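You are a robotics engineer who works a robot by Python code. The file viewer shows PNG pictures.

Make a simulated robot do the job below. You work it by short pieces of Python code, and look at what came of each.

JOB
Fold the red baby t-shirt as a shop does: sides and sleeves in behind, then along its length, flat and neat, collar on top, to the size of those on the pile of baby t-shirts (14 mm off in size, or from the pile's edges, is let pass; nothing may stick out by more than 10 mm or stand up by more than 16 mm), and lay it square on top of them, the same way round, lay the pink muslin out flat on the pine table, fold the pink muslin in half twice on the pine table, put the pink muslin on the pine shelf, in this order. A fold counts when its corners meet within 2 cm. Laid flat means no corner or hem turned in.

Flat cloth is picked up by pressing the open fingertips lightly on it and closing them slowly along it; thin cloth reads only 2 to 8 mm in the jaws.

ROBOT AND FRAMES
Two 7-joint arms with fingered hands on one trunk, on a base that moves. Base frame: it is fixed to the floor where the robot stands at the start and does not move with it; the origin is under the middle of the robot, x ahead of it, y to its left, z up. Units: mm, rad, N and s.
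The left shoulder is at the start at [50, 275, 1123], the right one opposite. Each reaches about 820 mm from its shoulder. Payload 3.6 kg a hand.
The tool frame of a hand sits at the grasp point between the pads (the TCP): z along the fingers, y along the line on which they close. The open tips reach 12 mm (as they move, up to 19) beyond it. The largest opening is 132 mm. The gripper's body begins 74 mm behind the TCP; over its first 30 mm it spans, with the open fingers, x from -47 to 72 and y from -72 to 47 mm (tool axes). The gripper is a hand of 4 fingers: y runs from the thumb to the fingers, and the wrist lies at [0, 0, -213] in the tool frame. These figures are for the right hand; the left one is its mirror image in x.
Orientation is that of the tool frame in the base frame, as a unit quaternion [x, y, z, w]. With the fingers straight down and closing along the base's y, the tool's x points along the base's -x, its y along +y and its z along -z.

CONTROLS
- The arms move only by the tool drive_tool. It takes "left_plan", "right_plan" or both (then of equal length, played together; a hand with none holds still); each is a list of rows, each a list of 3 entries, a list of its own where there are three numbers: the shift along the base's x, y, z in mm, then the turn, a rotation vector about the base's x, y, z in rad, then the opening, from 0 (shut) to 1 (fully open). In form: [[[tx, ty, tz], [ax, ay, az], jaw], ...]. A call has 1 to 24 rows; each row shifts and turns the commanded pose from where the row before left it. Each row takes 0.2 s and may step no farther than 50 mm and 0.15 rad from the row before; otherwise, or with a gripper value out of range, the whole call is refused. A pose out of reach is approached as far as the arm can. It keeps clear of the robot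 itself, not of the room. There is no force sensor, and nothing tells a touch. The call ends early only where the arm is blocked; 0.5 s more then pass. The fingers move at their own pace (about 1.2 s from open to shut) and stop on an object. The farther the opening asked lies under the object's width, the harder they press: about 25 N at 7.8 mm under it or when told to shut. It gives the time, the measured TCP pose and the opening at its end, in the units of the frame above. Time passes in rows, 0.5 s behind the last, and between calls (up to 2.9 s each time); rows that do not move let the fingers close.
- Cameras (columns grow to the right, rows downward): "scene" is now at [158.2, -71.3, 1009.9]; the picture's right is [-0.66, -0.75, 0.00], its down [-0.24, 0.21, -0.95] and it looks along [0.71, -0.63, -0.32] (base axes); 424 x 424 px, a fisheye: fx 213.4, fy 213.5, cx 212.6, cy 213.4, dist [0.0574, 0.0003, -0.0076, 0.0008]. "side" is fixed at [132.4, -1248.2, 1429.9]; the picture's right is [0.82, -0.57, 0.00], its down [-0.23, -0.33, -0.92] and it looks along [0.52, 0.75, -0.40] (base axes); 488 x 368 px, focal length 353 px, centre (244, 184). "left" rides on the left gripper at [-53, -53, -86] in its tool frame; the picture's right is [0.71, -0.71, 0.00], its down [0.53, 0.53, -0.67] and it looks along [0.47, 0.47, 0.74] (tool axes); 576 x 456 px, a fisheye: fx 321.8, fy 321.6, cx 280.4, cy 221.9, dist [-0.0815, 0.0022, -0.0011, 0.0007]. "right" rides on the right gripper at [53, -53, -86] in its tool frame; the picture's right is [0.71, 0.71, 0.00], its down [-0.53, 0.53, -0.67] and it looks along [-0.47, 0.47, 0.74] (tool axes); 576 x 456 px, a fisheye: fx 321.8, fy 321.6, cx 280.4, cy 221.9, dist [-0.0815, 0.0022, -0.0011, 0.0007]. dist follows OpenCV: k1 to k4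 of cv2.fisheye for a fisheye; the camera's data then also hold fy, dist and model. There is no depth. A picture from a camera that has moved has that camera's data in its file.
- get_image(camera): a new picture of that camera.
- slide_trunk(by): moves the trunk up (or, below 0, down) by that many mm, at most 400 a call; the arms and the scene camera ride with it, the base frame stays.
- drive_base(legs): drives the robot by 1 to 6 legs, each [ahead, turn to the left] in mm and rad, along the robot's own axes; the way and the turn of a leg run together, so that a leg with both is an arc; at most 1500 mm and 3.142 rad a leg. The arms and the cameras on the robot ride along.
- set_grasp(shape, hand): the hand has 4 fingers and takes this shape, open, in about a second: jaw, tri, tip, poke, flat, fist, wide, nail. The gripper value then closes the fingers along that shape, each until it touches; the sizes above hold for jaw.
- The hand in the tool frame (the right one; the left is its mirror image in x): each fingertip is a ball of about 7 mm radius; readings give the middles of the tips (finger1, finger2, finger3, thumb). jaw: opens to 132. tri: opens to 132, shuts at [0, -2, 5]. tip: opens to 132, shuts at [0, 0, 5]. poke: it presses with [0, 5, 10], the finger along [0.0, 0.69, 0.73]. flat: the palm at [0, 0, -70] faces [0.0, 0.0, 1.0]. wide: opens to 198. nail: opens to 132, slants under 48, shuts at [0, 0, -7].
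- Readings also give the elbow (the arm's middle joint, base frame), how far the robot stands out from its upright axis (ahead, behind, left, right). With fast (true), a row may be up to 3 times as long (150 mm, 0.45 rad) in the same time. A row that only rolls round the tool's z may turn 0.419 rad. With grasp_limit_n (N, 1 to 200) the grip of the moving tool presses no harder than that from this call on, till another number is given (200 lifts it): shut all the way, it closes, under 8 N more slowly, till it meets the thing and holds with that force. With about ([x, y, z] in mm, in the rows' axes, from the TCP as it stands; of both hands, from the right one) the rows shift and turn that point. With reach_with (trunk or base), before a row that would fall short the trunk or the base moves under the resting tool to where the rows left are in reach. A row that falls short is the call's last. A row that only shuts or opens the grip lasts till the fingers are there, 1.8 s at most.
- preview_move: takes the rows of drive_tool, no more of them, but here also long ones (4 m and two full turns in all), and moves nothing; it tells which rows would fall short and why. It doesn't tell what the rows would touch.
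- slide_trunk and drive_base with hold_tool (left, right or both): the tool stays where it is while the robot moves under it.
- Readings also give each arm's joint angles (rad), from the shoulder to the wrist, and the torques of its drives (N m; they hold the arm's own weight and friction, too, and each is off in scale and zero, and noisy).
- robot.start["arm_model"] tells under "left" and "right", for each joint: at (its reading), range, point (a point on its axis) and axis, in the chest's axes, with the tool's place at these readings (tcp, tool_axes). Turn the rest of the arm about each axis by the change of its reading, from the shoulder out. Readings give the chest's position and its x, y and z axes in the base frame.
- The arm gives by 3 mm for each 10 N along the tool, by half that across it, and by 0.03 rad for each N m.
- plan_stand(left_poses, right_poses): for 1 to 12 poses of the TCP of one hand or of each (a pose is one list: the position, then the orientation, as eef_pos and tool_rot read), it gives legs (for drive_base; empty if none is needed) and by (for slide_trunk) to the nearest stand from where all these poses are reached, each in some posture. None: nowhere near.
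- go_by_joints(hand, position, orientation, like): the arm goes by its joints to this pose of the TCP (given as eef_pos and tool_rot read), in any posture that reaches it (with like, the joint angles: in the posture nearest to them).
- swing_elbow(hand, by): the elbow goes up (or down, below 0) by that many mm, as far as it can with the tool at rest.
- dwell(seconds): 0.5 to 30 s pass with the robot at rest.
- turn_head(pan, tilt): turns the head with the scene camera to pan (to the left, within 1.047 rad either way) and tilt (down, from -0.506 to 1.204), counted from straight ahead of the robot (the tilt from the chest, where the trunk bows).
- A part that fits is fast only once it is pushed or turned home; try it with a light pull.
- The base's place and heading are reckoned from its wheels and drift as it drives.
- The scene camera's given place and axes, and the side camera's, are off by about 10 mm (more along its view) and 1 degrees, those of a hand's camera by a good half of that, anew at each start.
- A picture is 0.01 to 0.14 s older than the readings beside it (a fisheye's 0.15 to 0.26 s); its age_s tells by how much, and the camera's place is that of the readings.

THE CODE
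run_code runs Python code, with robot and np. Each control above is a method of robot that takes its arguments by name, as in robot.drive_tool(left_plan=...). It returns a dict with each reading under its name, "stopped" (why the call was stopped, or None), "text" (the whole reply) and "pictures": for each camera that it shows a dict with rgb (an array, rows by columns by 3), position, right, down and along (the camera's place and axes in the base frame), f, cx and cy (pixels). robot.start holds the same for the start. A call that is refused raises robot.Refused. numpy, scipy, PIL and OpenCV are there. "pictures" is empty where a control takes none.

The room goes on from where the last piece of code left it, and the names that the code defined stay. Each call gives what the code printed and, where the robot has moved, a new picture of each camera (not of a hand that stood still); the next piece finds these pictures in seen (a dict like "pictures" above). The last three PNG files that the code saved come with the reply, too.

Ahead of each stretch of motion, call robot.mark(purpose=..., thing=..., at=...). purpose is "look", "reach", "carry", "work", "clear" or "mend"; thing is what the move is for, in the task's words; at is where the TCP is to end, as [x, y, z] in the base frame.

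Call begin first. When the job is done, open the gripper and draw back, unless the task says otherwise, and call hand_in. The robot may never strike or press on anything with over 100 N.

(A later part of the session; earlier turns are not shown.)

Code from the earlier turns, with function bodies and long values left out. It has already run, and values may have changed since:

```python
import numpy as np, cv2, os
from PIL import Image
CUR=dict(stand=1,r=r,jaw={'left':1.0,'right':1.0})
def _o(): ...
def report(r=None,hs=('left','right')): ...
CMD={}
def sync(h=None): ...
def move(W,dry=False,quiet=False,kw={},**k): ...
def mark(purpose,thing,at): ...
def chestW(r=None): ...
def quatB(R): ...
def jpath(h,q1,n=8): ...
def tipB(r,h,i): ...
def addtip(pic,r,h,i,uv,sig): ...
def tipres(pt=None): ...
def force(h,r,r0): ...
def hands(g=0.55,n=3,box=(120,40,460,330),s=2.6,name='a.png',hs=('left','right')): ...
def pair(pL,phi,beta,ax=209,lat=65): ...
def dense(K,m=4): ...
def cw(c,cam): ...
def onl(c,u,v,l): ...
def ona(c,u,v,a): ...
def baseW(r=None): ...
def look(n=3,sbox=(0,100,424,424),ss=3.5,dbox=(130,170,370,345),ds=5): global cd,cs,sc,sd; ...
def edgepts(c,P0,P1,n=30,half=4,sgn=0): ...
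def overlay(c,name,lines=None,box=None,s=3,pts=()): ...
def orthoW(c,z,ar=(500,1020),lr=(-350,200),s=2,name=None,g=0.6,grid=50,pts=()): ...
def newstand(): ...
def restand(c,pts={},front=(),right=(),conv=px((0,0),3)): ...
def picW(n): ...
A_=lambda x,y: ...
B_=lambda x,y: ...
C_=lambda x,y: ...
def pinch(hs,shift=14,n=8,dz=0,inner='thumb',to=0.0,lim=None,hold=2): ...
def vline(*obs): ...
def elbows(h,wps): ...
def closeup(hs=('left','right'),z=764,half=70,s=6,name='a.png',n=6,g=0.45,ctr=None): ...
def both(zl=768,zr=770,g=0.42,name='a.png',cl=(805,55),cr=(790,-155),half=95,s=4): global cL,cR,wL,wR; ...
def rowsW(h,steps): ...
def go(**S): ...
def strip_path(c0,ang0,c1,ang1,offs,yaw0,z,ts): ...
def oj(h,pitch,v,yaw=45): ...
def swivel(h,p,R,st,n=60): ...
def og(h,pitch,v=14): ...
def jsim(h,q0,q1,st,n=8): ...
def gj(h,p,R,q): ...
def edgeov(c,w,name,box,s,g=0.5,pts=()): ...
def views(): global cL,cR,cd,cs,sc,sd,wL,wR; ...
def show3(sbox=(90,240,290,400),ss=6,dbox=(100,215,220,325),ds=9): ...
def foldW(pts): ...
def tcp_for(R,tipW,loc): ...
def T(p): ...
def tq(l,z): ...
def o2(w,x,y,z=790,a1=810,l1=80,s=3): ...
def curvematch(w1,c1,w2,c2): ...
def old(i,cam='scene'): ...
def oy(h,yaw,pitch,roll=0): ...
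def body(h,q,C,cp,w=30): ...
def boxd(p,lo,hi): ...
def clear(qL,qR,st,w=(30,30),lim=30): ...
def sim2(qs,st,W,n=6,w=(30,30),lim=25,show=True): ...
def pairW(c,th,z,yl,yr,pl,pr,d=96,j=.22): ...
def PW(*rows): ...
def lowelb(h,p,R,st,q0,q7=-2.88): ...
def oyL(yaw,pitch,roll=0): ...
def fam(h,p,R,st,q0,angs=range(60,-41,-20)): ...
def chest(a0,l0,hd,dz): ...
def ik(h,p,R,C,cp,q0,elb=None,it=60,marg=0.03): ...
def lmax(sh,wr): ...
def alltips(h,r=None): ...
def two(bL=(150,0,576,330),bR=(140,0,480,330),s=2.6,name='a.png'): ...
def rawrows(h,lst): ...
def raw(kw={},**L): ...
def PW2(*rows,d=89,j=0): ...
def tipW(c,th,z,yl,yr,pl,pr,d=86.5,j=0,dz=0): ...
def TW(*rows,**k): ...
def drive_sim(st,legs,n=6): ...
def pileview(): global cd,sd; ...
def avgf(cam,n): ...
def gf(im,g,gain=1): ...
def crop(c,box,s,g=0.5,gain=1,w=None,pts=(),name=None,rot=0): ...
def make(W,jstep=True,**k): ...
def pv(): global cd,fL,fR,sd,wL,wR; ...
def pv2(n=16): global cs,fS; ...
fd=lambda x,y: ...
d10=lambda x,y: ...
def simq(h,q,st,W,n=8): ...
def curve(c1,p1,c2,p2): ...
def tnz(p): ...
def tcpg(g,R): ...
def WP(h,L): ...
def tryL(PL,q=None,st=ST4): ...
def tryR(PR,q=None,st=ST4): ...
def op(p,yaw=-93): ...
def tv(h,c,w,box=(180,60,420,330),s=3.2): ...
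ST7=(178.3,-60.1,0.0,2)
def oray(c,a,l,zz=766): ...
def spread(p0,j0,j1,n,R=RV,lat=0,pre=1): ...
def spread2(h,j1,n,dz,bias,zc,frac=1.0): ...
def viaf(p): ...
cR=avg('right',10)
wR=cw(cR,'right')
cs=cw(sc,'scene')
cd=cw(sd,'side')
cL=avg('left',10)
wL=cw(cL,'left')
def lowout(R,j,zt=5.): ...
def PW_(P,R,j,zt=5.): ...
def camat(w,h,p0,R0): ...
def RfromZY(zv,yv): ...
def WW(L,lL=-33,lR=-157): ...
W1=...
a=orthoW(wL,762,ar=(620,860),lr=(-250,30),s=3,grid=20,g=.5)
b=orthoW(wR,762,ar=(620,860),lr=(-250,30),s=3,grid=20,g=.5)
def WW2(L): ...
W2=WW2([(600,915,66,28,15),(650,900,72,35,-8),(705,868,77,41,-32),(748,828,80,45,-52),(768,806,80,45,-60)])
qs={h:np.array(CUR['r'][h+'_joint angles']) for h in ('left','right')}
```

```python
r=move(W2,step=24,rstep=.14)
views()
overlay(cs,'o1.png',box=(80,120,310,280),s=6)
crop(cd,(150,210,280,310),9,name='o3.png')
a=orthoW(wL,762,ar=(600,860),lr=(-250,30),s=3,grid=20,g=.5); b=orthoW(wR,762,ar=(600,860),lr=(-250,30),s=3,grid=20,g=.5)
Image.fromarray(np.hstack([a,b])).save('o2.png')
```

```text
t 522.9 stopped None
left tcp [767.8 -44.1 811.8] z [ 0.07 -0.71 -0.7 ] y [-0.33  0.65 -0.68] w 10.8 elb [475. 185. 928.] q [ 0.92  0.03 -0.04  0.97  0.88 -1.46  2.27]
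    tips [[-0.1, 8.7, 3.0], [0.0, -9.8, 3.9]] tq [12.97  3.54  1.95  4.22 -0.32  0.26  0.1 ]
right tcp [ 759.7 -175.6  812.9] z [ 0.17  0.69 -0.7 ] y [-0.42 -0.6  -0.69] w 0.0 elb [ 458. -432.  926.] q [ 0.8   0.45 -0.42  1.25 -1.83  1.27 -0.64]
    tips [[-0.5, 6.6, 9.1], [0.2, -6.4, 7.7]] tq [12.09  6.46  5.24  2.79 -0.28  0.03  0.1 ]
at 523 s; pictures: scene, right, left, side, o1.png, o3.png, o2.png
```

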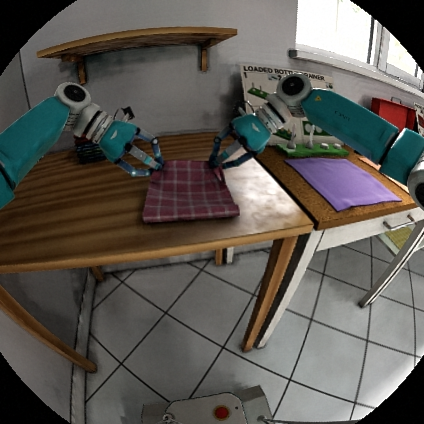

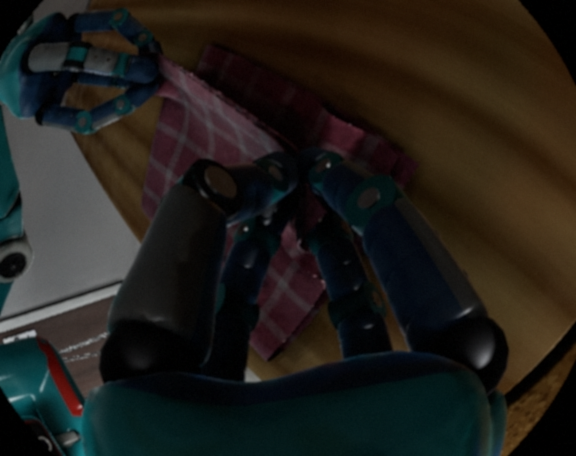

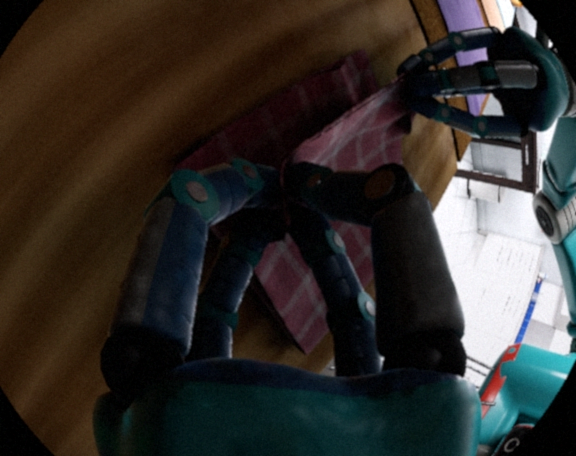

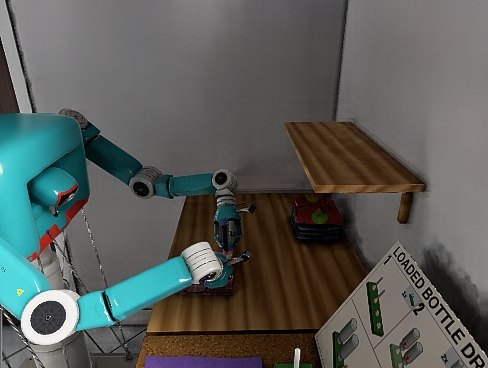

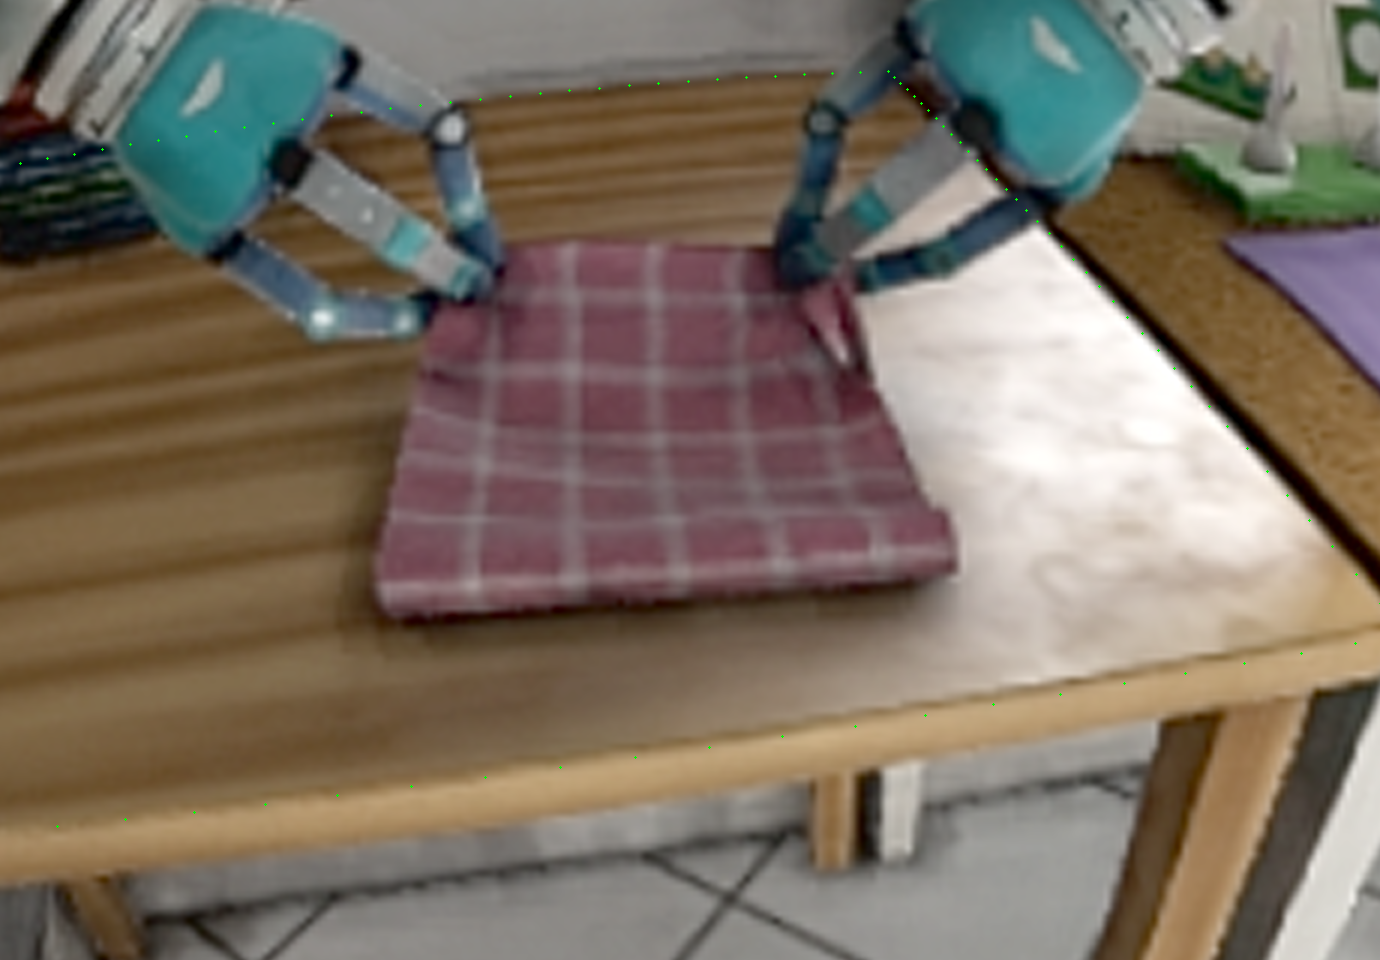

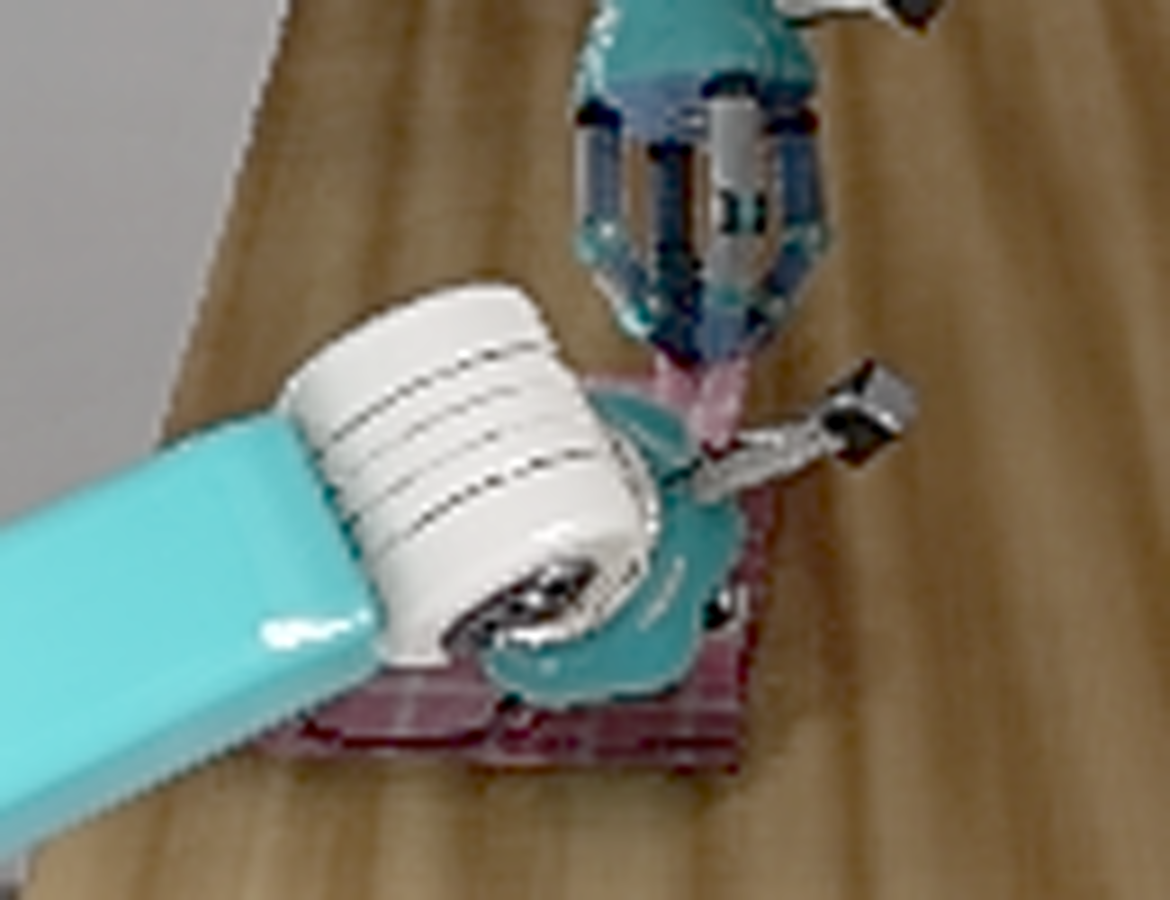

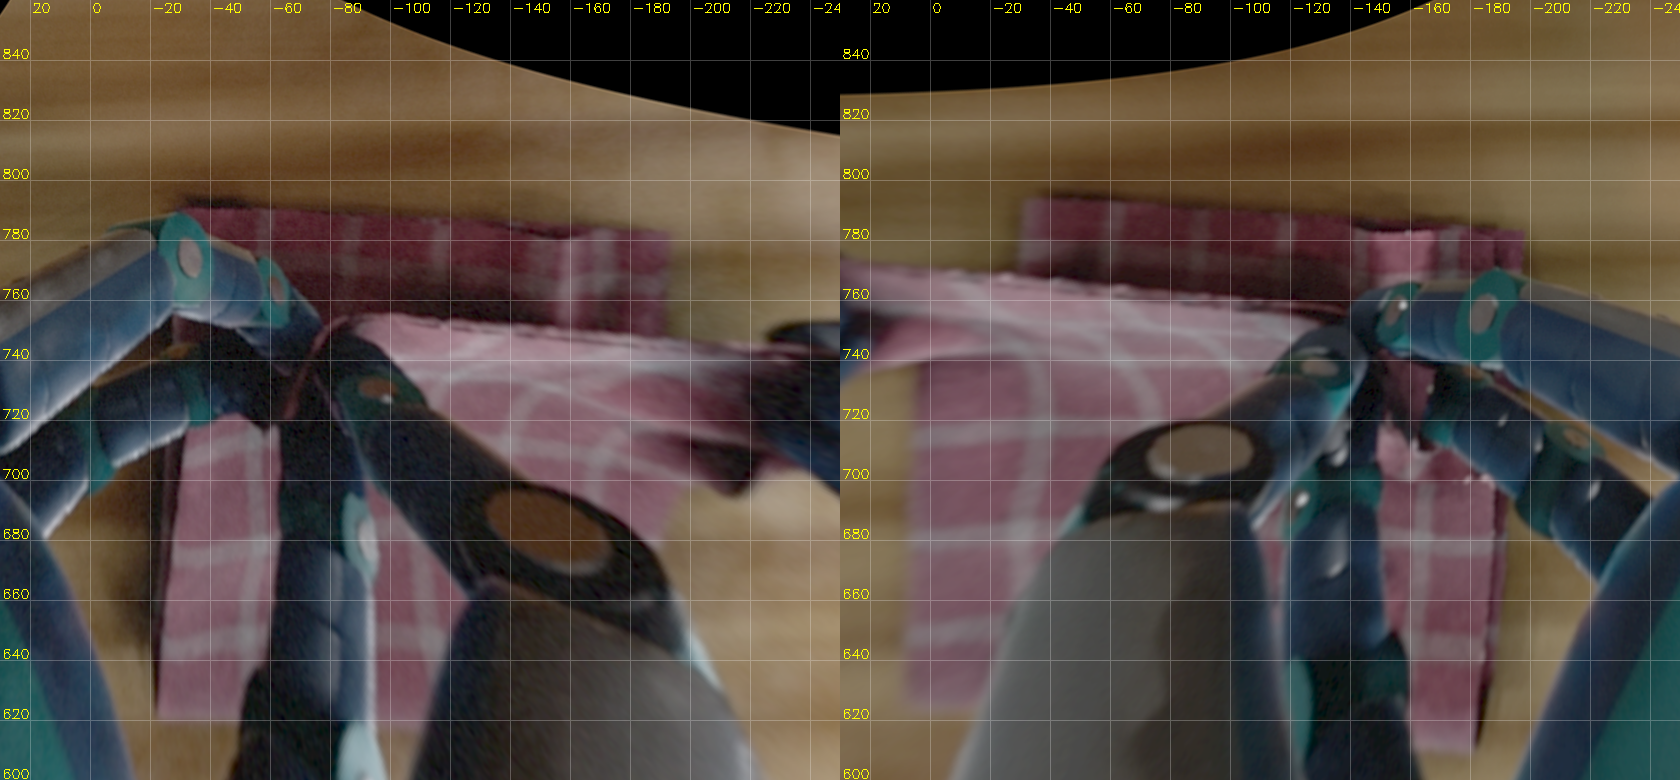

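```python
crop(cs,(195,145,250,200),18,name='o1.png',g=.7)
crop(cL,(340,40,470,170),8,name='o2.png',g=.45,gain=1.3)
crop(cR,(230,140,370,330),6,name='o3.png',g=.4,gain=1.5);
```

```text
at 523 s; pictures: o1.png, o2.png, o3.png
```

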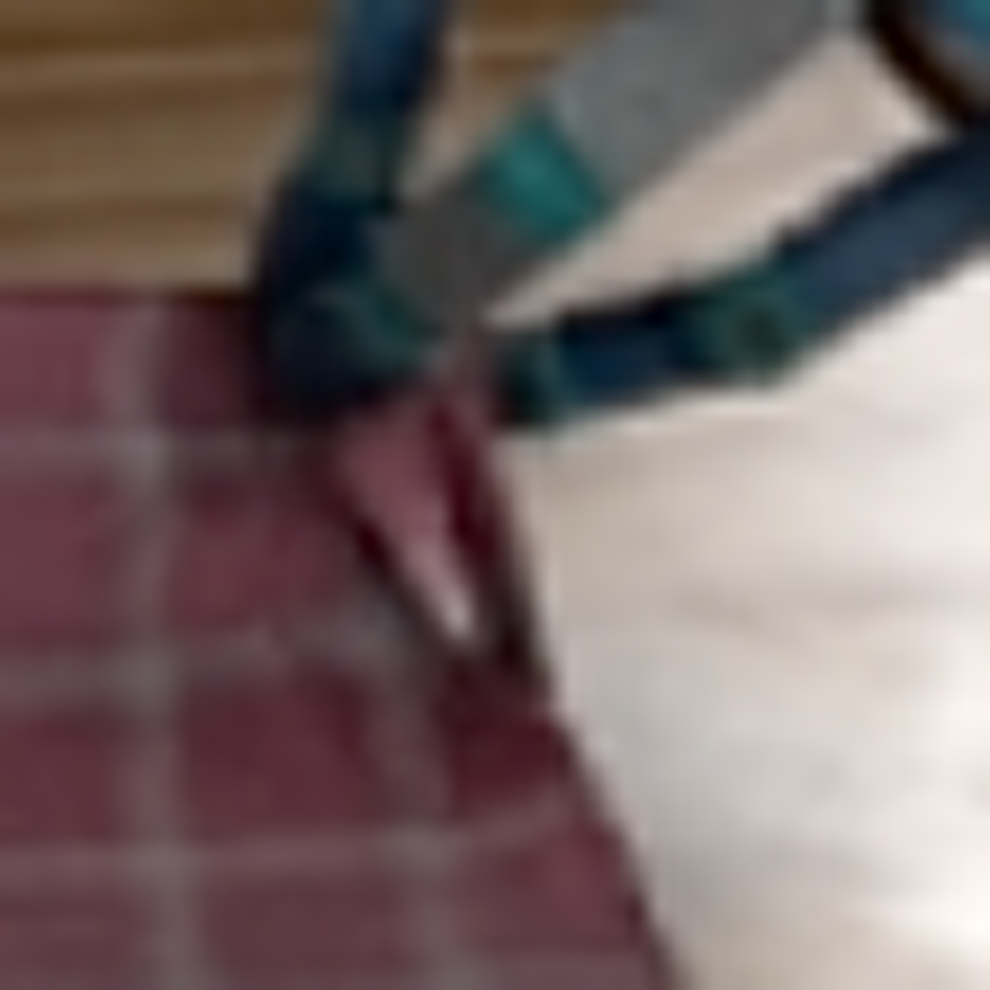

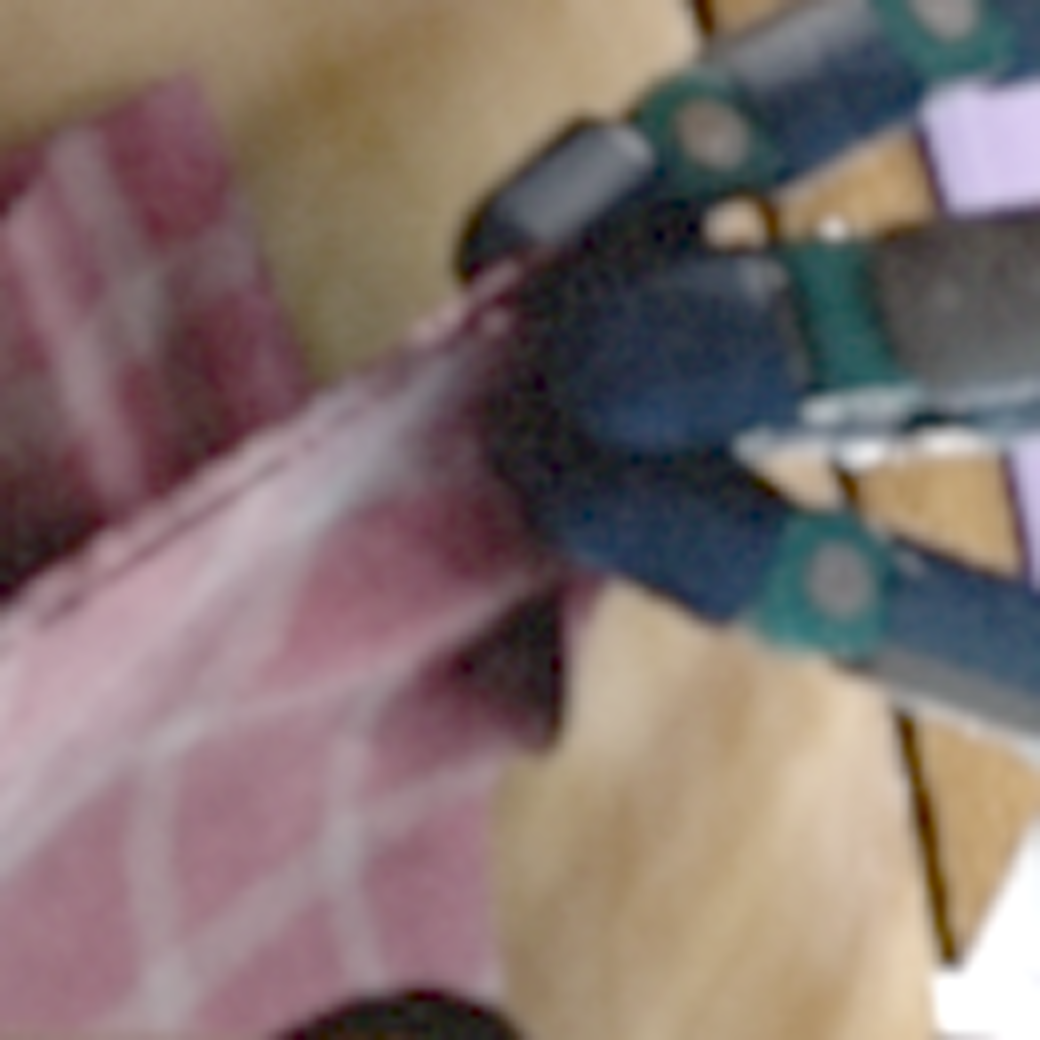

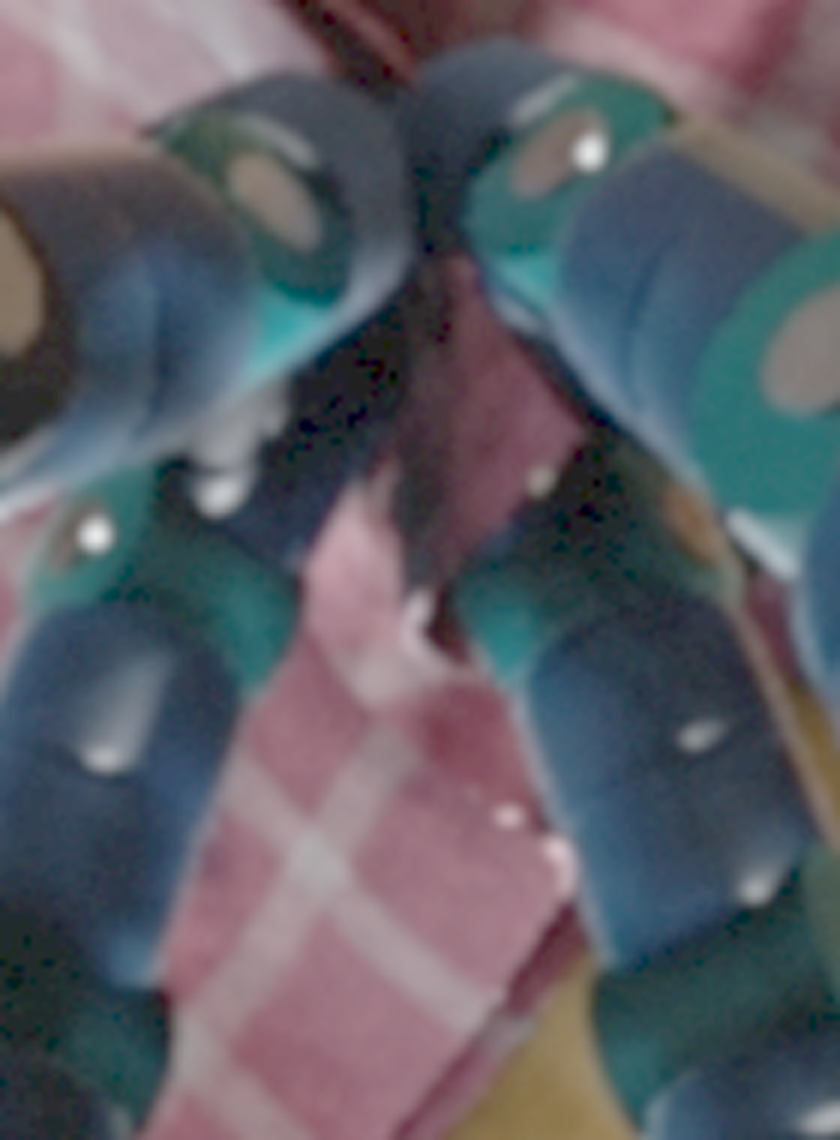

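```python
mark('work','pink muslin',(777,-44,792))
W3={'left':WP('left',[((778,-49,787),(-84,41,-74))]),'right':WP('right',[((771,-171.5,787.5),(78,41,-16))])}
qs={h:np.array(CUR['r'][h+'_joint angles']) for h in ('left','right')}
Wt={h:[W3[h][0],(W3[h][0][0],W3[h][0][1],0.26)] for h in W3}
_=sim2(qs,ST7,Wt,w=(10,10))
r=move(W3,step=9,rstep=.09)
views()
overlay(cs,'o1.png',box=(80,120,310,280),s=6)
a=crop(cL,(130,20,460,370),2.6,g=.45,gain=1.2); b=crop(cR,(130,20,460,370),2.6,g=.45,gain=1.2)
Image.fromarray(np.hstack([a,b])).save('o3.png')
a=orthoW(wL,764,ar=(600,860),lr=(-250,30),s=3,grid=20,g=.5); b=orthoW(wR,764,ar=(600,860),lr=(-250,30),s=3,grid=20,g=.5)
Image.fromarray(np.hstack([a,b])).save('o2.png')
```

```text
l [777. -43. 792.] err 0 elb [478. 180. 933.] wr [760. 118. 933.] [ 0.96  0.01  0.04  0.79  0.91 -1.39  2.37]
r [ 770. -177.  793.] err 0 elb [ 458. -418.  919.] wr [ 736. -336.  934.] [ 0.81  0.4  -0.38  1.08 -1.77  1.26 -0.58]
      {'Lfing-table': 13, 'Rfing-table': 14}
l [777. -43. 792.] err 0 elb [478. 180. 933.] wr [760. 118. 933.] [ 0.96  0.01  0.04  0.79  0.91 -1.39  2.37]
r [ 770. -177.  793.] err 0 elb [ 458. -418.  919.] wr [ 736. -336.  934.] [ 0.81  0.4  -0.38  1.08 -1.77  1.26 -0.58]
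      {'Lfing-table': 6, 'Rfing-table': 7}
t 524.2 stopped None
left tcp [776.7 -45.4 792.3] z [ 0.07 -0.75 -0.65] y [-0.54  0.52 -0.66] w 10.8 elb [478. 179. 933.] q [ 0.94  0.01  0.03  0.83  0.9  -1.4   2.38]
    tips [[-0.1, 8.7, 3.0], [0.0, -9.8, 3.9]] tq [13.56  3.38  1.26  3.79 -0.16  0.31  0.05]
right tcp [ 769.4 -175.1  793.4] z [ 0.15  0.74 -0.65] y [-0.6  -0.46 -0.66] w 0.0 elb [ 459. -419.  922.] q [ 0.8   0.4  -0.38  1.1  -1.78  1.24 -0.57]
    tips [[-0.5, 6.6, 9.1], [0.2, -6.4, 7.7]] tq [13.1   6.13  5.15  2.72 -0.04  0.    0.05]
at 524 s; pictures: scene, right, left, side, o1.png, o3.png, o2.png
```

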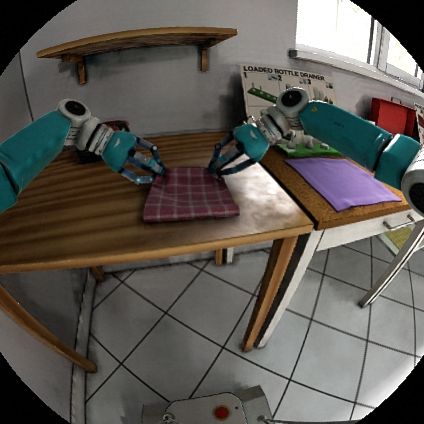

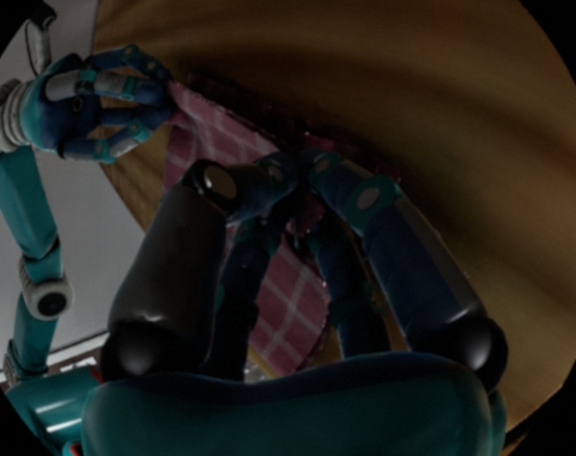

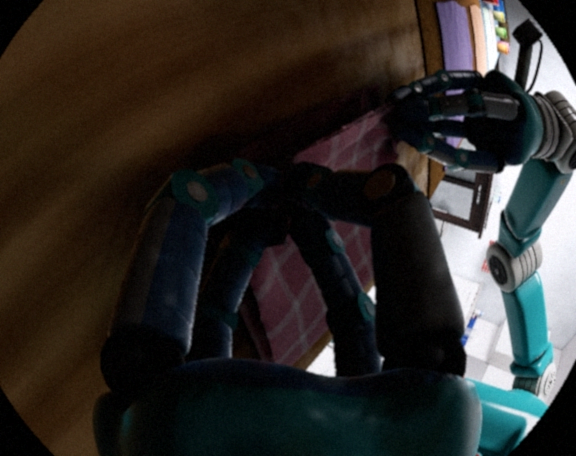

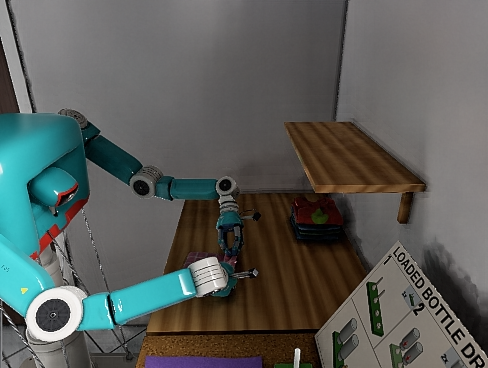

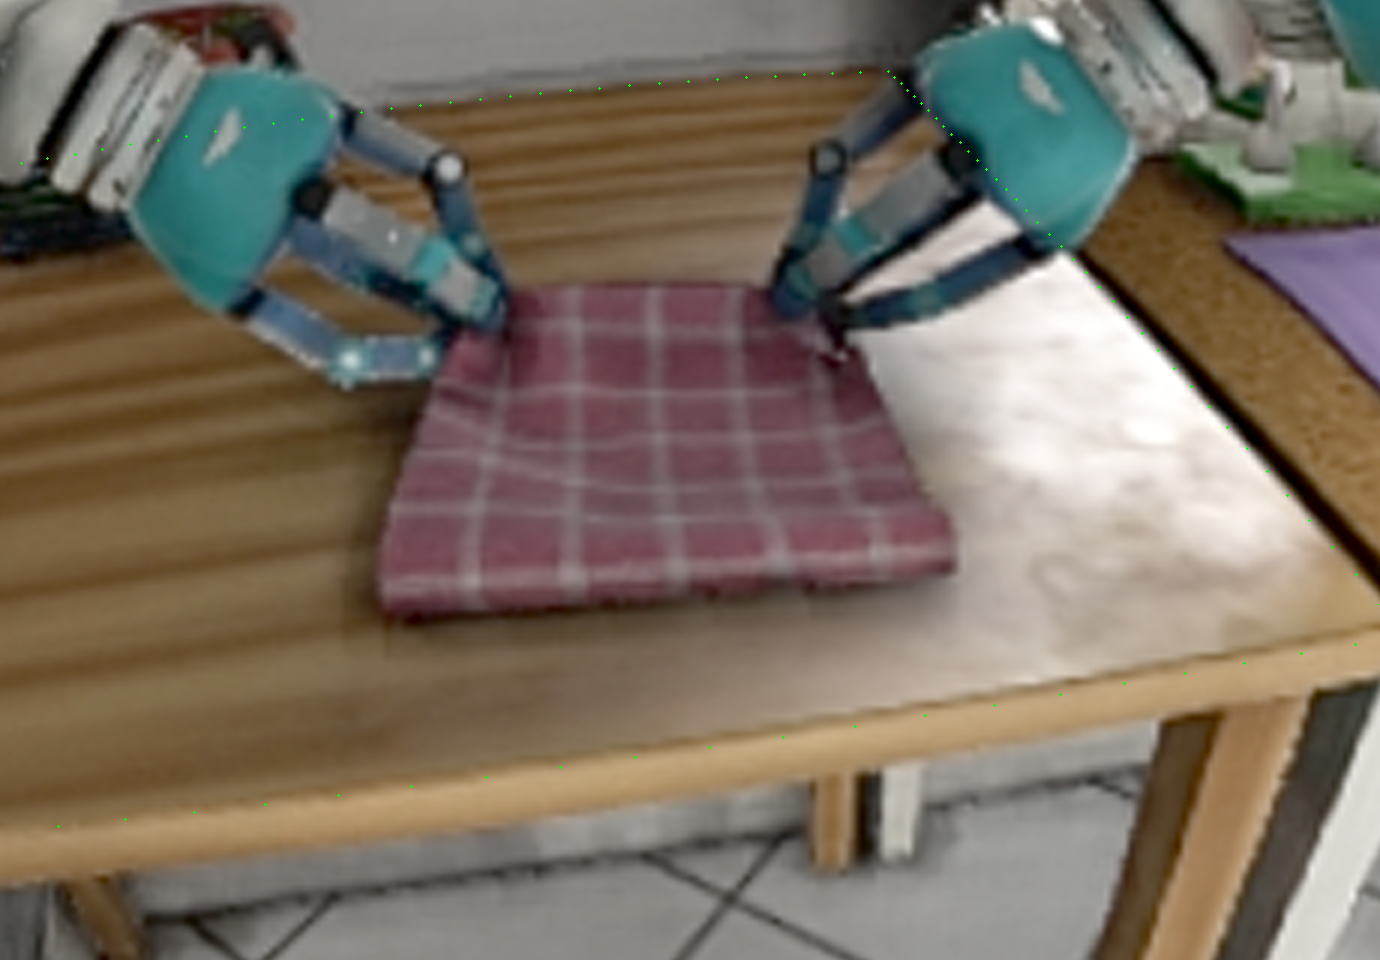

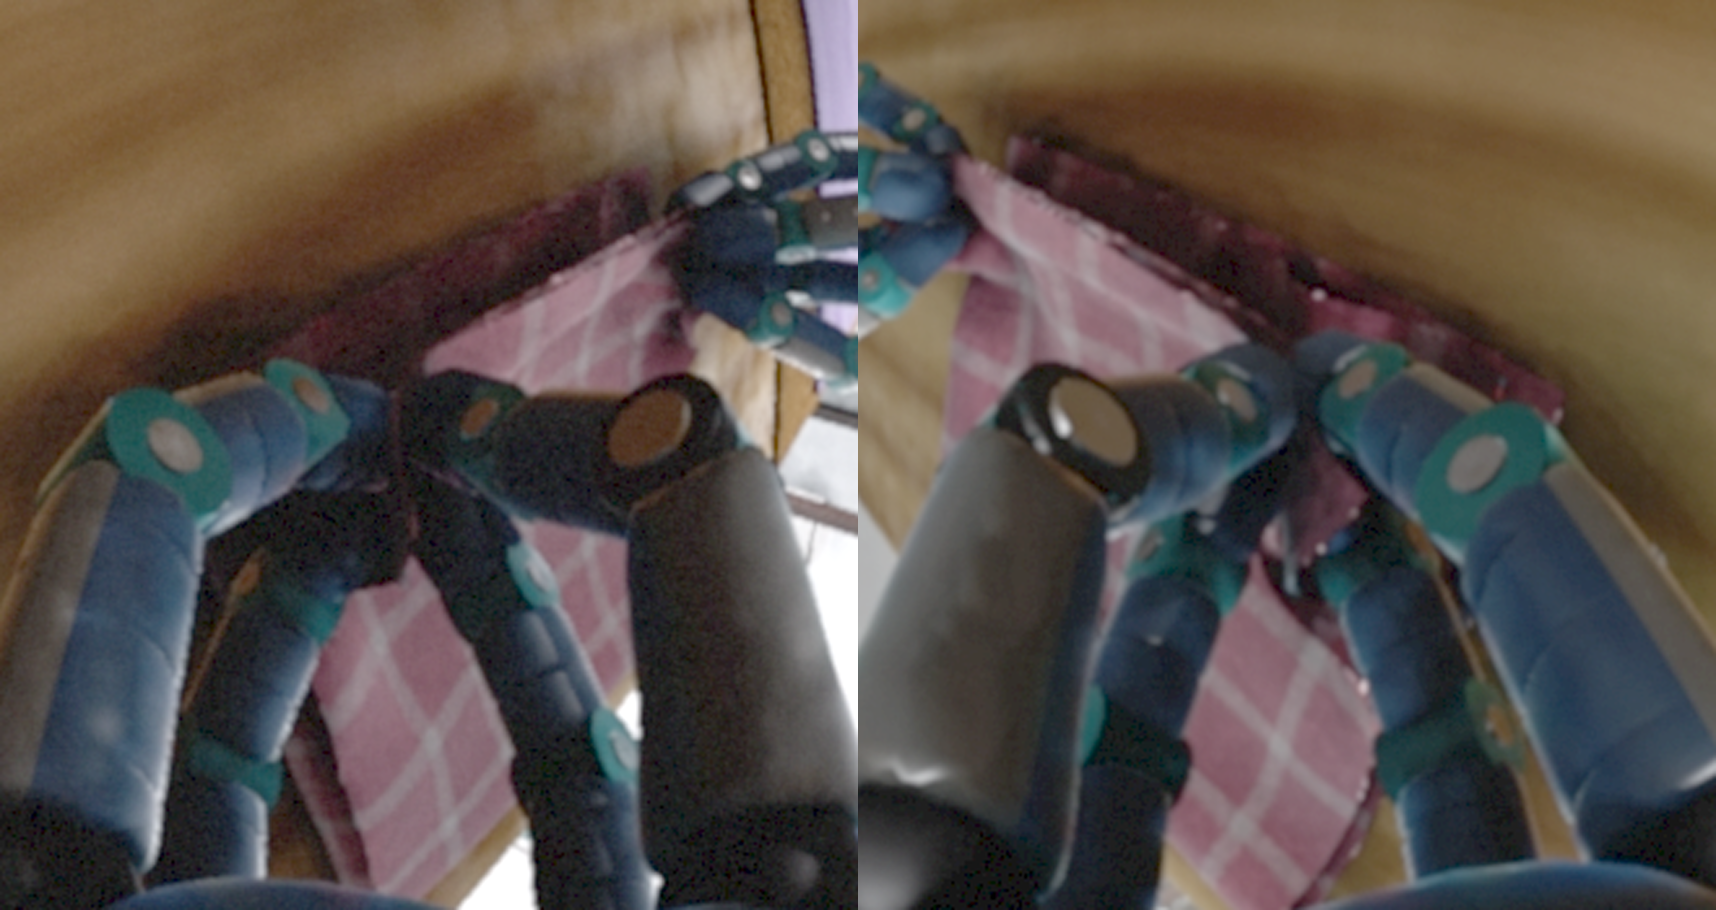

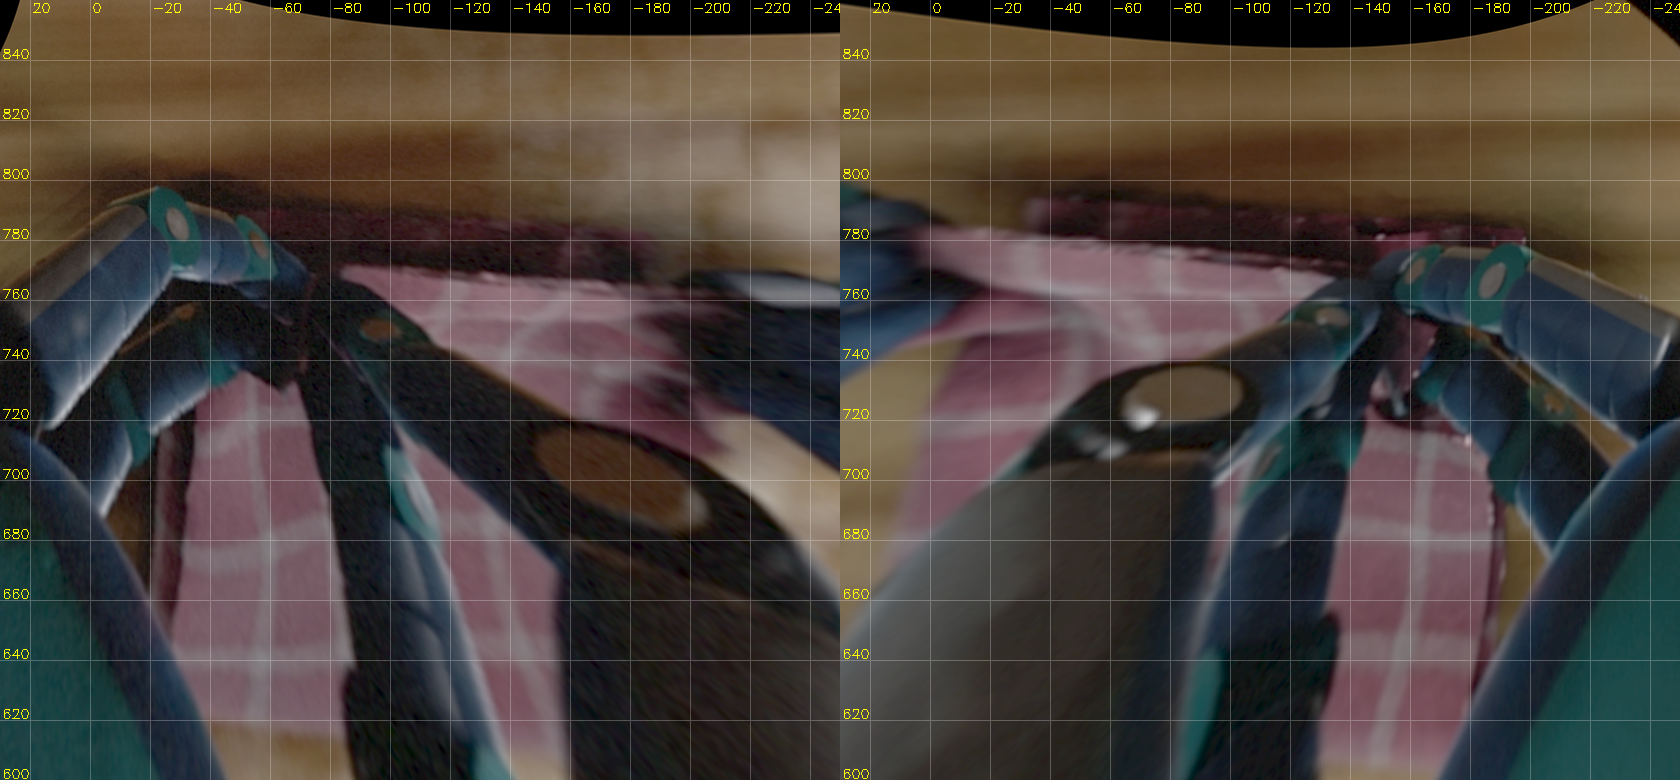

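```python
ims=[orthoW(c,787,ar=(720,820),lr=(-220,-10),s=4,grid=20,g=.5) for c in (wL,wR,cs)]
Image.fromarray(np.vstack(ims)).save('o1.png')
```

```text
at 524 s; pictures: o1.png
```

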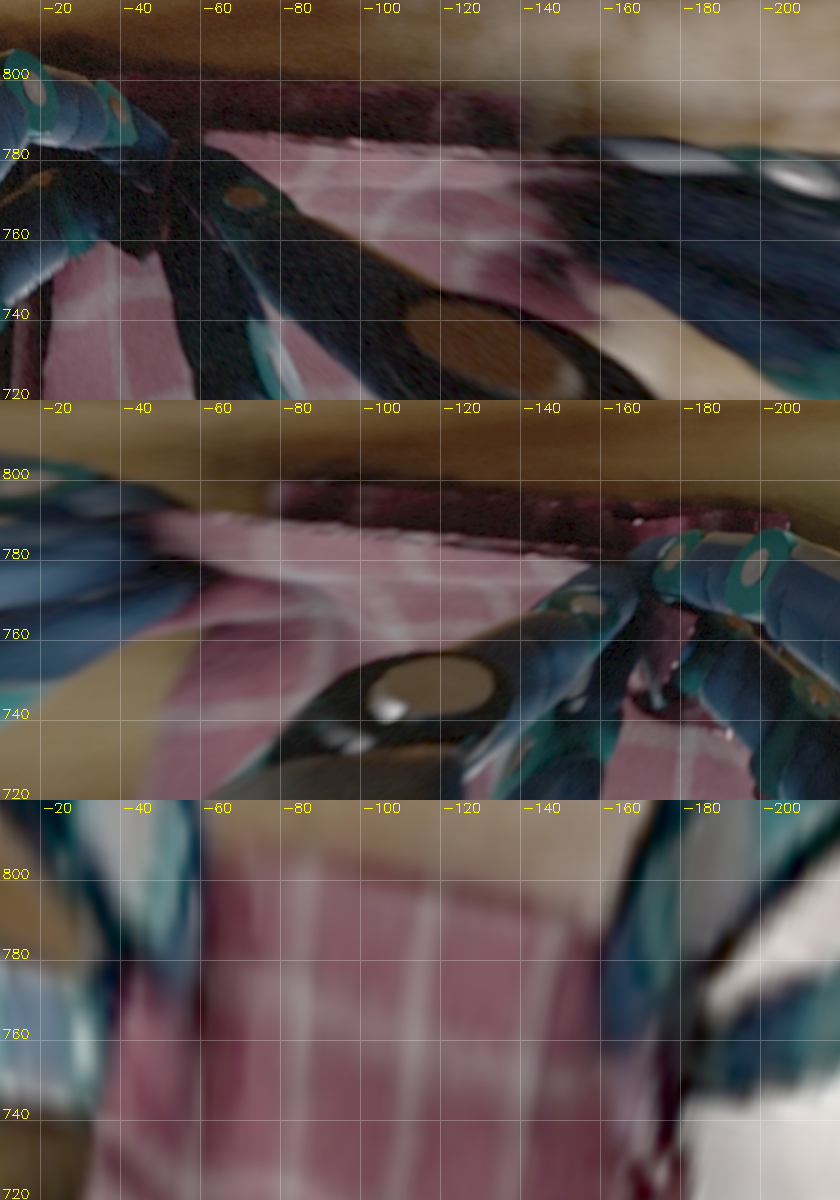

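```python
mark('clear','pink muslin',(765,35,835))
pL,RL_=CMD['left']; pR,RR_=CMD['right']
def off(p,a,l,z_): return p+np.array([a,l,z_])
Ls=[(off(pL,0,0,1.5),RL_,.12),(off(pL,0,0,3),RL_,.24),(off(pL,0,2,3),RL_,.24),(off(pL,0,12,3),RL_,.24),(off(pL,1,26,3),RL_,.24),(off(pL,1,42,4),RL_,.24),(off(pL,0,58,8),RL_,.24),(off(pL,-8,72,30),RL_,.24),(off(pL,-20,78,55),RL_,.24)]
Rs=[(off(pR,0,0,1),RR_,.12),(off(pR,0,0,2),RR_,.24),(off(pR,0,-2,2),RR_,.24),(off(pR,-1,-12,2),RR_,.24),(off(pR,-2,-26,2),RR_,.24),(off(pR,-3,-42,3),RR_,.24),(off(pR,-4,-58,7),RR_,.24),(off(pR,-10,-68,30),RR_,.24),(off(pR,-20,-70,55),RR_,.24)]
qs={h:np.array(CUR['r'][h+'_joint angles']) for h in ('left','right')}
_=sim2(qs,ST7,{'left':Ls[6::2],'right':Rs[6::2]})
r=raw(left=Ls,right=Rs)
views()
overlay(cs,'o1.png',box=(80,120,310,280),s=6)
a=orthoW(wL,766,ar=(590,850),lr=(-250,30),s=3,grid=20,g=.5); b=orthoW(wR,766,ar=(590,850),lr=(-250,30),s=3,grid=20,g=.5)
Image.fromarray(np.hstack([a,b])).save('o2.png')
crop(cd,(150,210,280,310),9,name='o3.png');
```

```text
l [777.  15. 800.] err 0 elb [474. 212. 923.] wr [760. 176. 941.] [ 0.9   0.1   0.07  0.89  0.94 -1.5   2.36]
r [ 766. -235.  800.] err 0 elb [ 448. -450.  923.] wr [ 732. -394.  941.] [ 0.77  0.5  -0.33  1.1  -1.71  1.32 -0.64]
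      {'Lfing-table': 10, 'Rfing-table': 10}
l [757.  35. 847.] err 0 elb [463. 227. 910.] wr [740. 196. 988.] [ 0.84  0.13  0.08  1.15  0.96 -1.65  2.5 ]
r [ 750. -247.  848.] err 0 elb [ 441. -474.  929.] wr [ 716. -406.  989.] [ 0.75  0.58 -0.29  1.29 -1.68  1.39 -0.5 ]
      {}
t 526.6 stopped None
left tcp [758.1  35.  847.2] z [ 0.08 -0.75 -0.66] y [-0.54  0.52 -0.66] w 31.2 elb [463. 225. 911.] q [ 0.83  0.12  0.09  1.19  0.95 -1.65  2.5 ]
    tips [[0.2, 23.3, 5.8], [-0.2, -23.8, 6.0]] tq [13.47  1.63  0.87  3.43  0.46  0.11  0.  ]
right tcp [ 749.5 -247.4  847.9] z [ 0.16  0.74 -0.66] y [-0.6  -0.46 -0.66] w 31.2 elb [ 440. -476.  931.] q [ 0.74  0.57 -0.29  1.32 -1.7   1.38 -0.49]
    tips [[0.0, 22.6, 5.1], [0.3, -23.7, 4.9]] tq [13.53  4.94  5.08  3.26  0.56 -0.15 -0.07]
at 527 s; pictures: scene, right, left, side, o1.png, o2.png, o3.png
```

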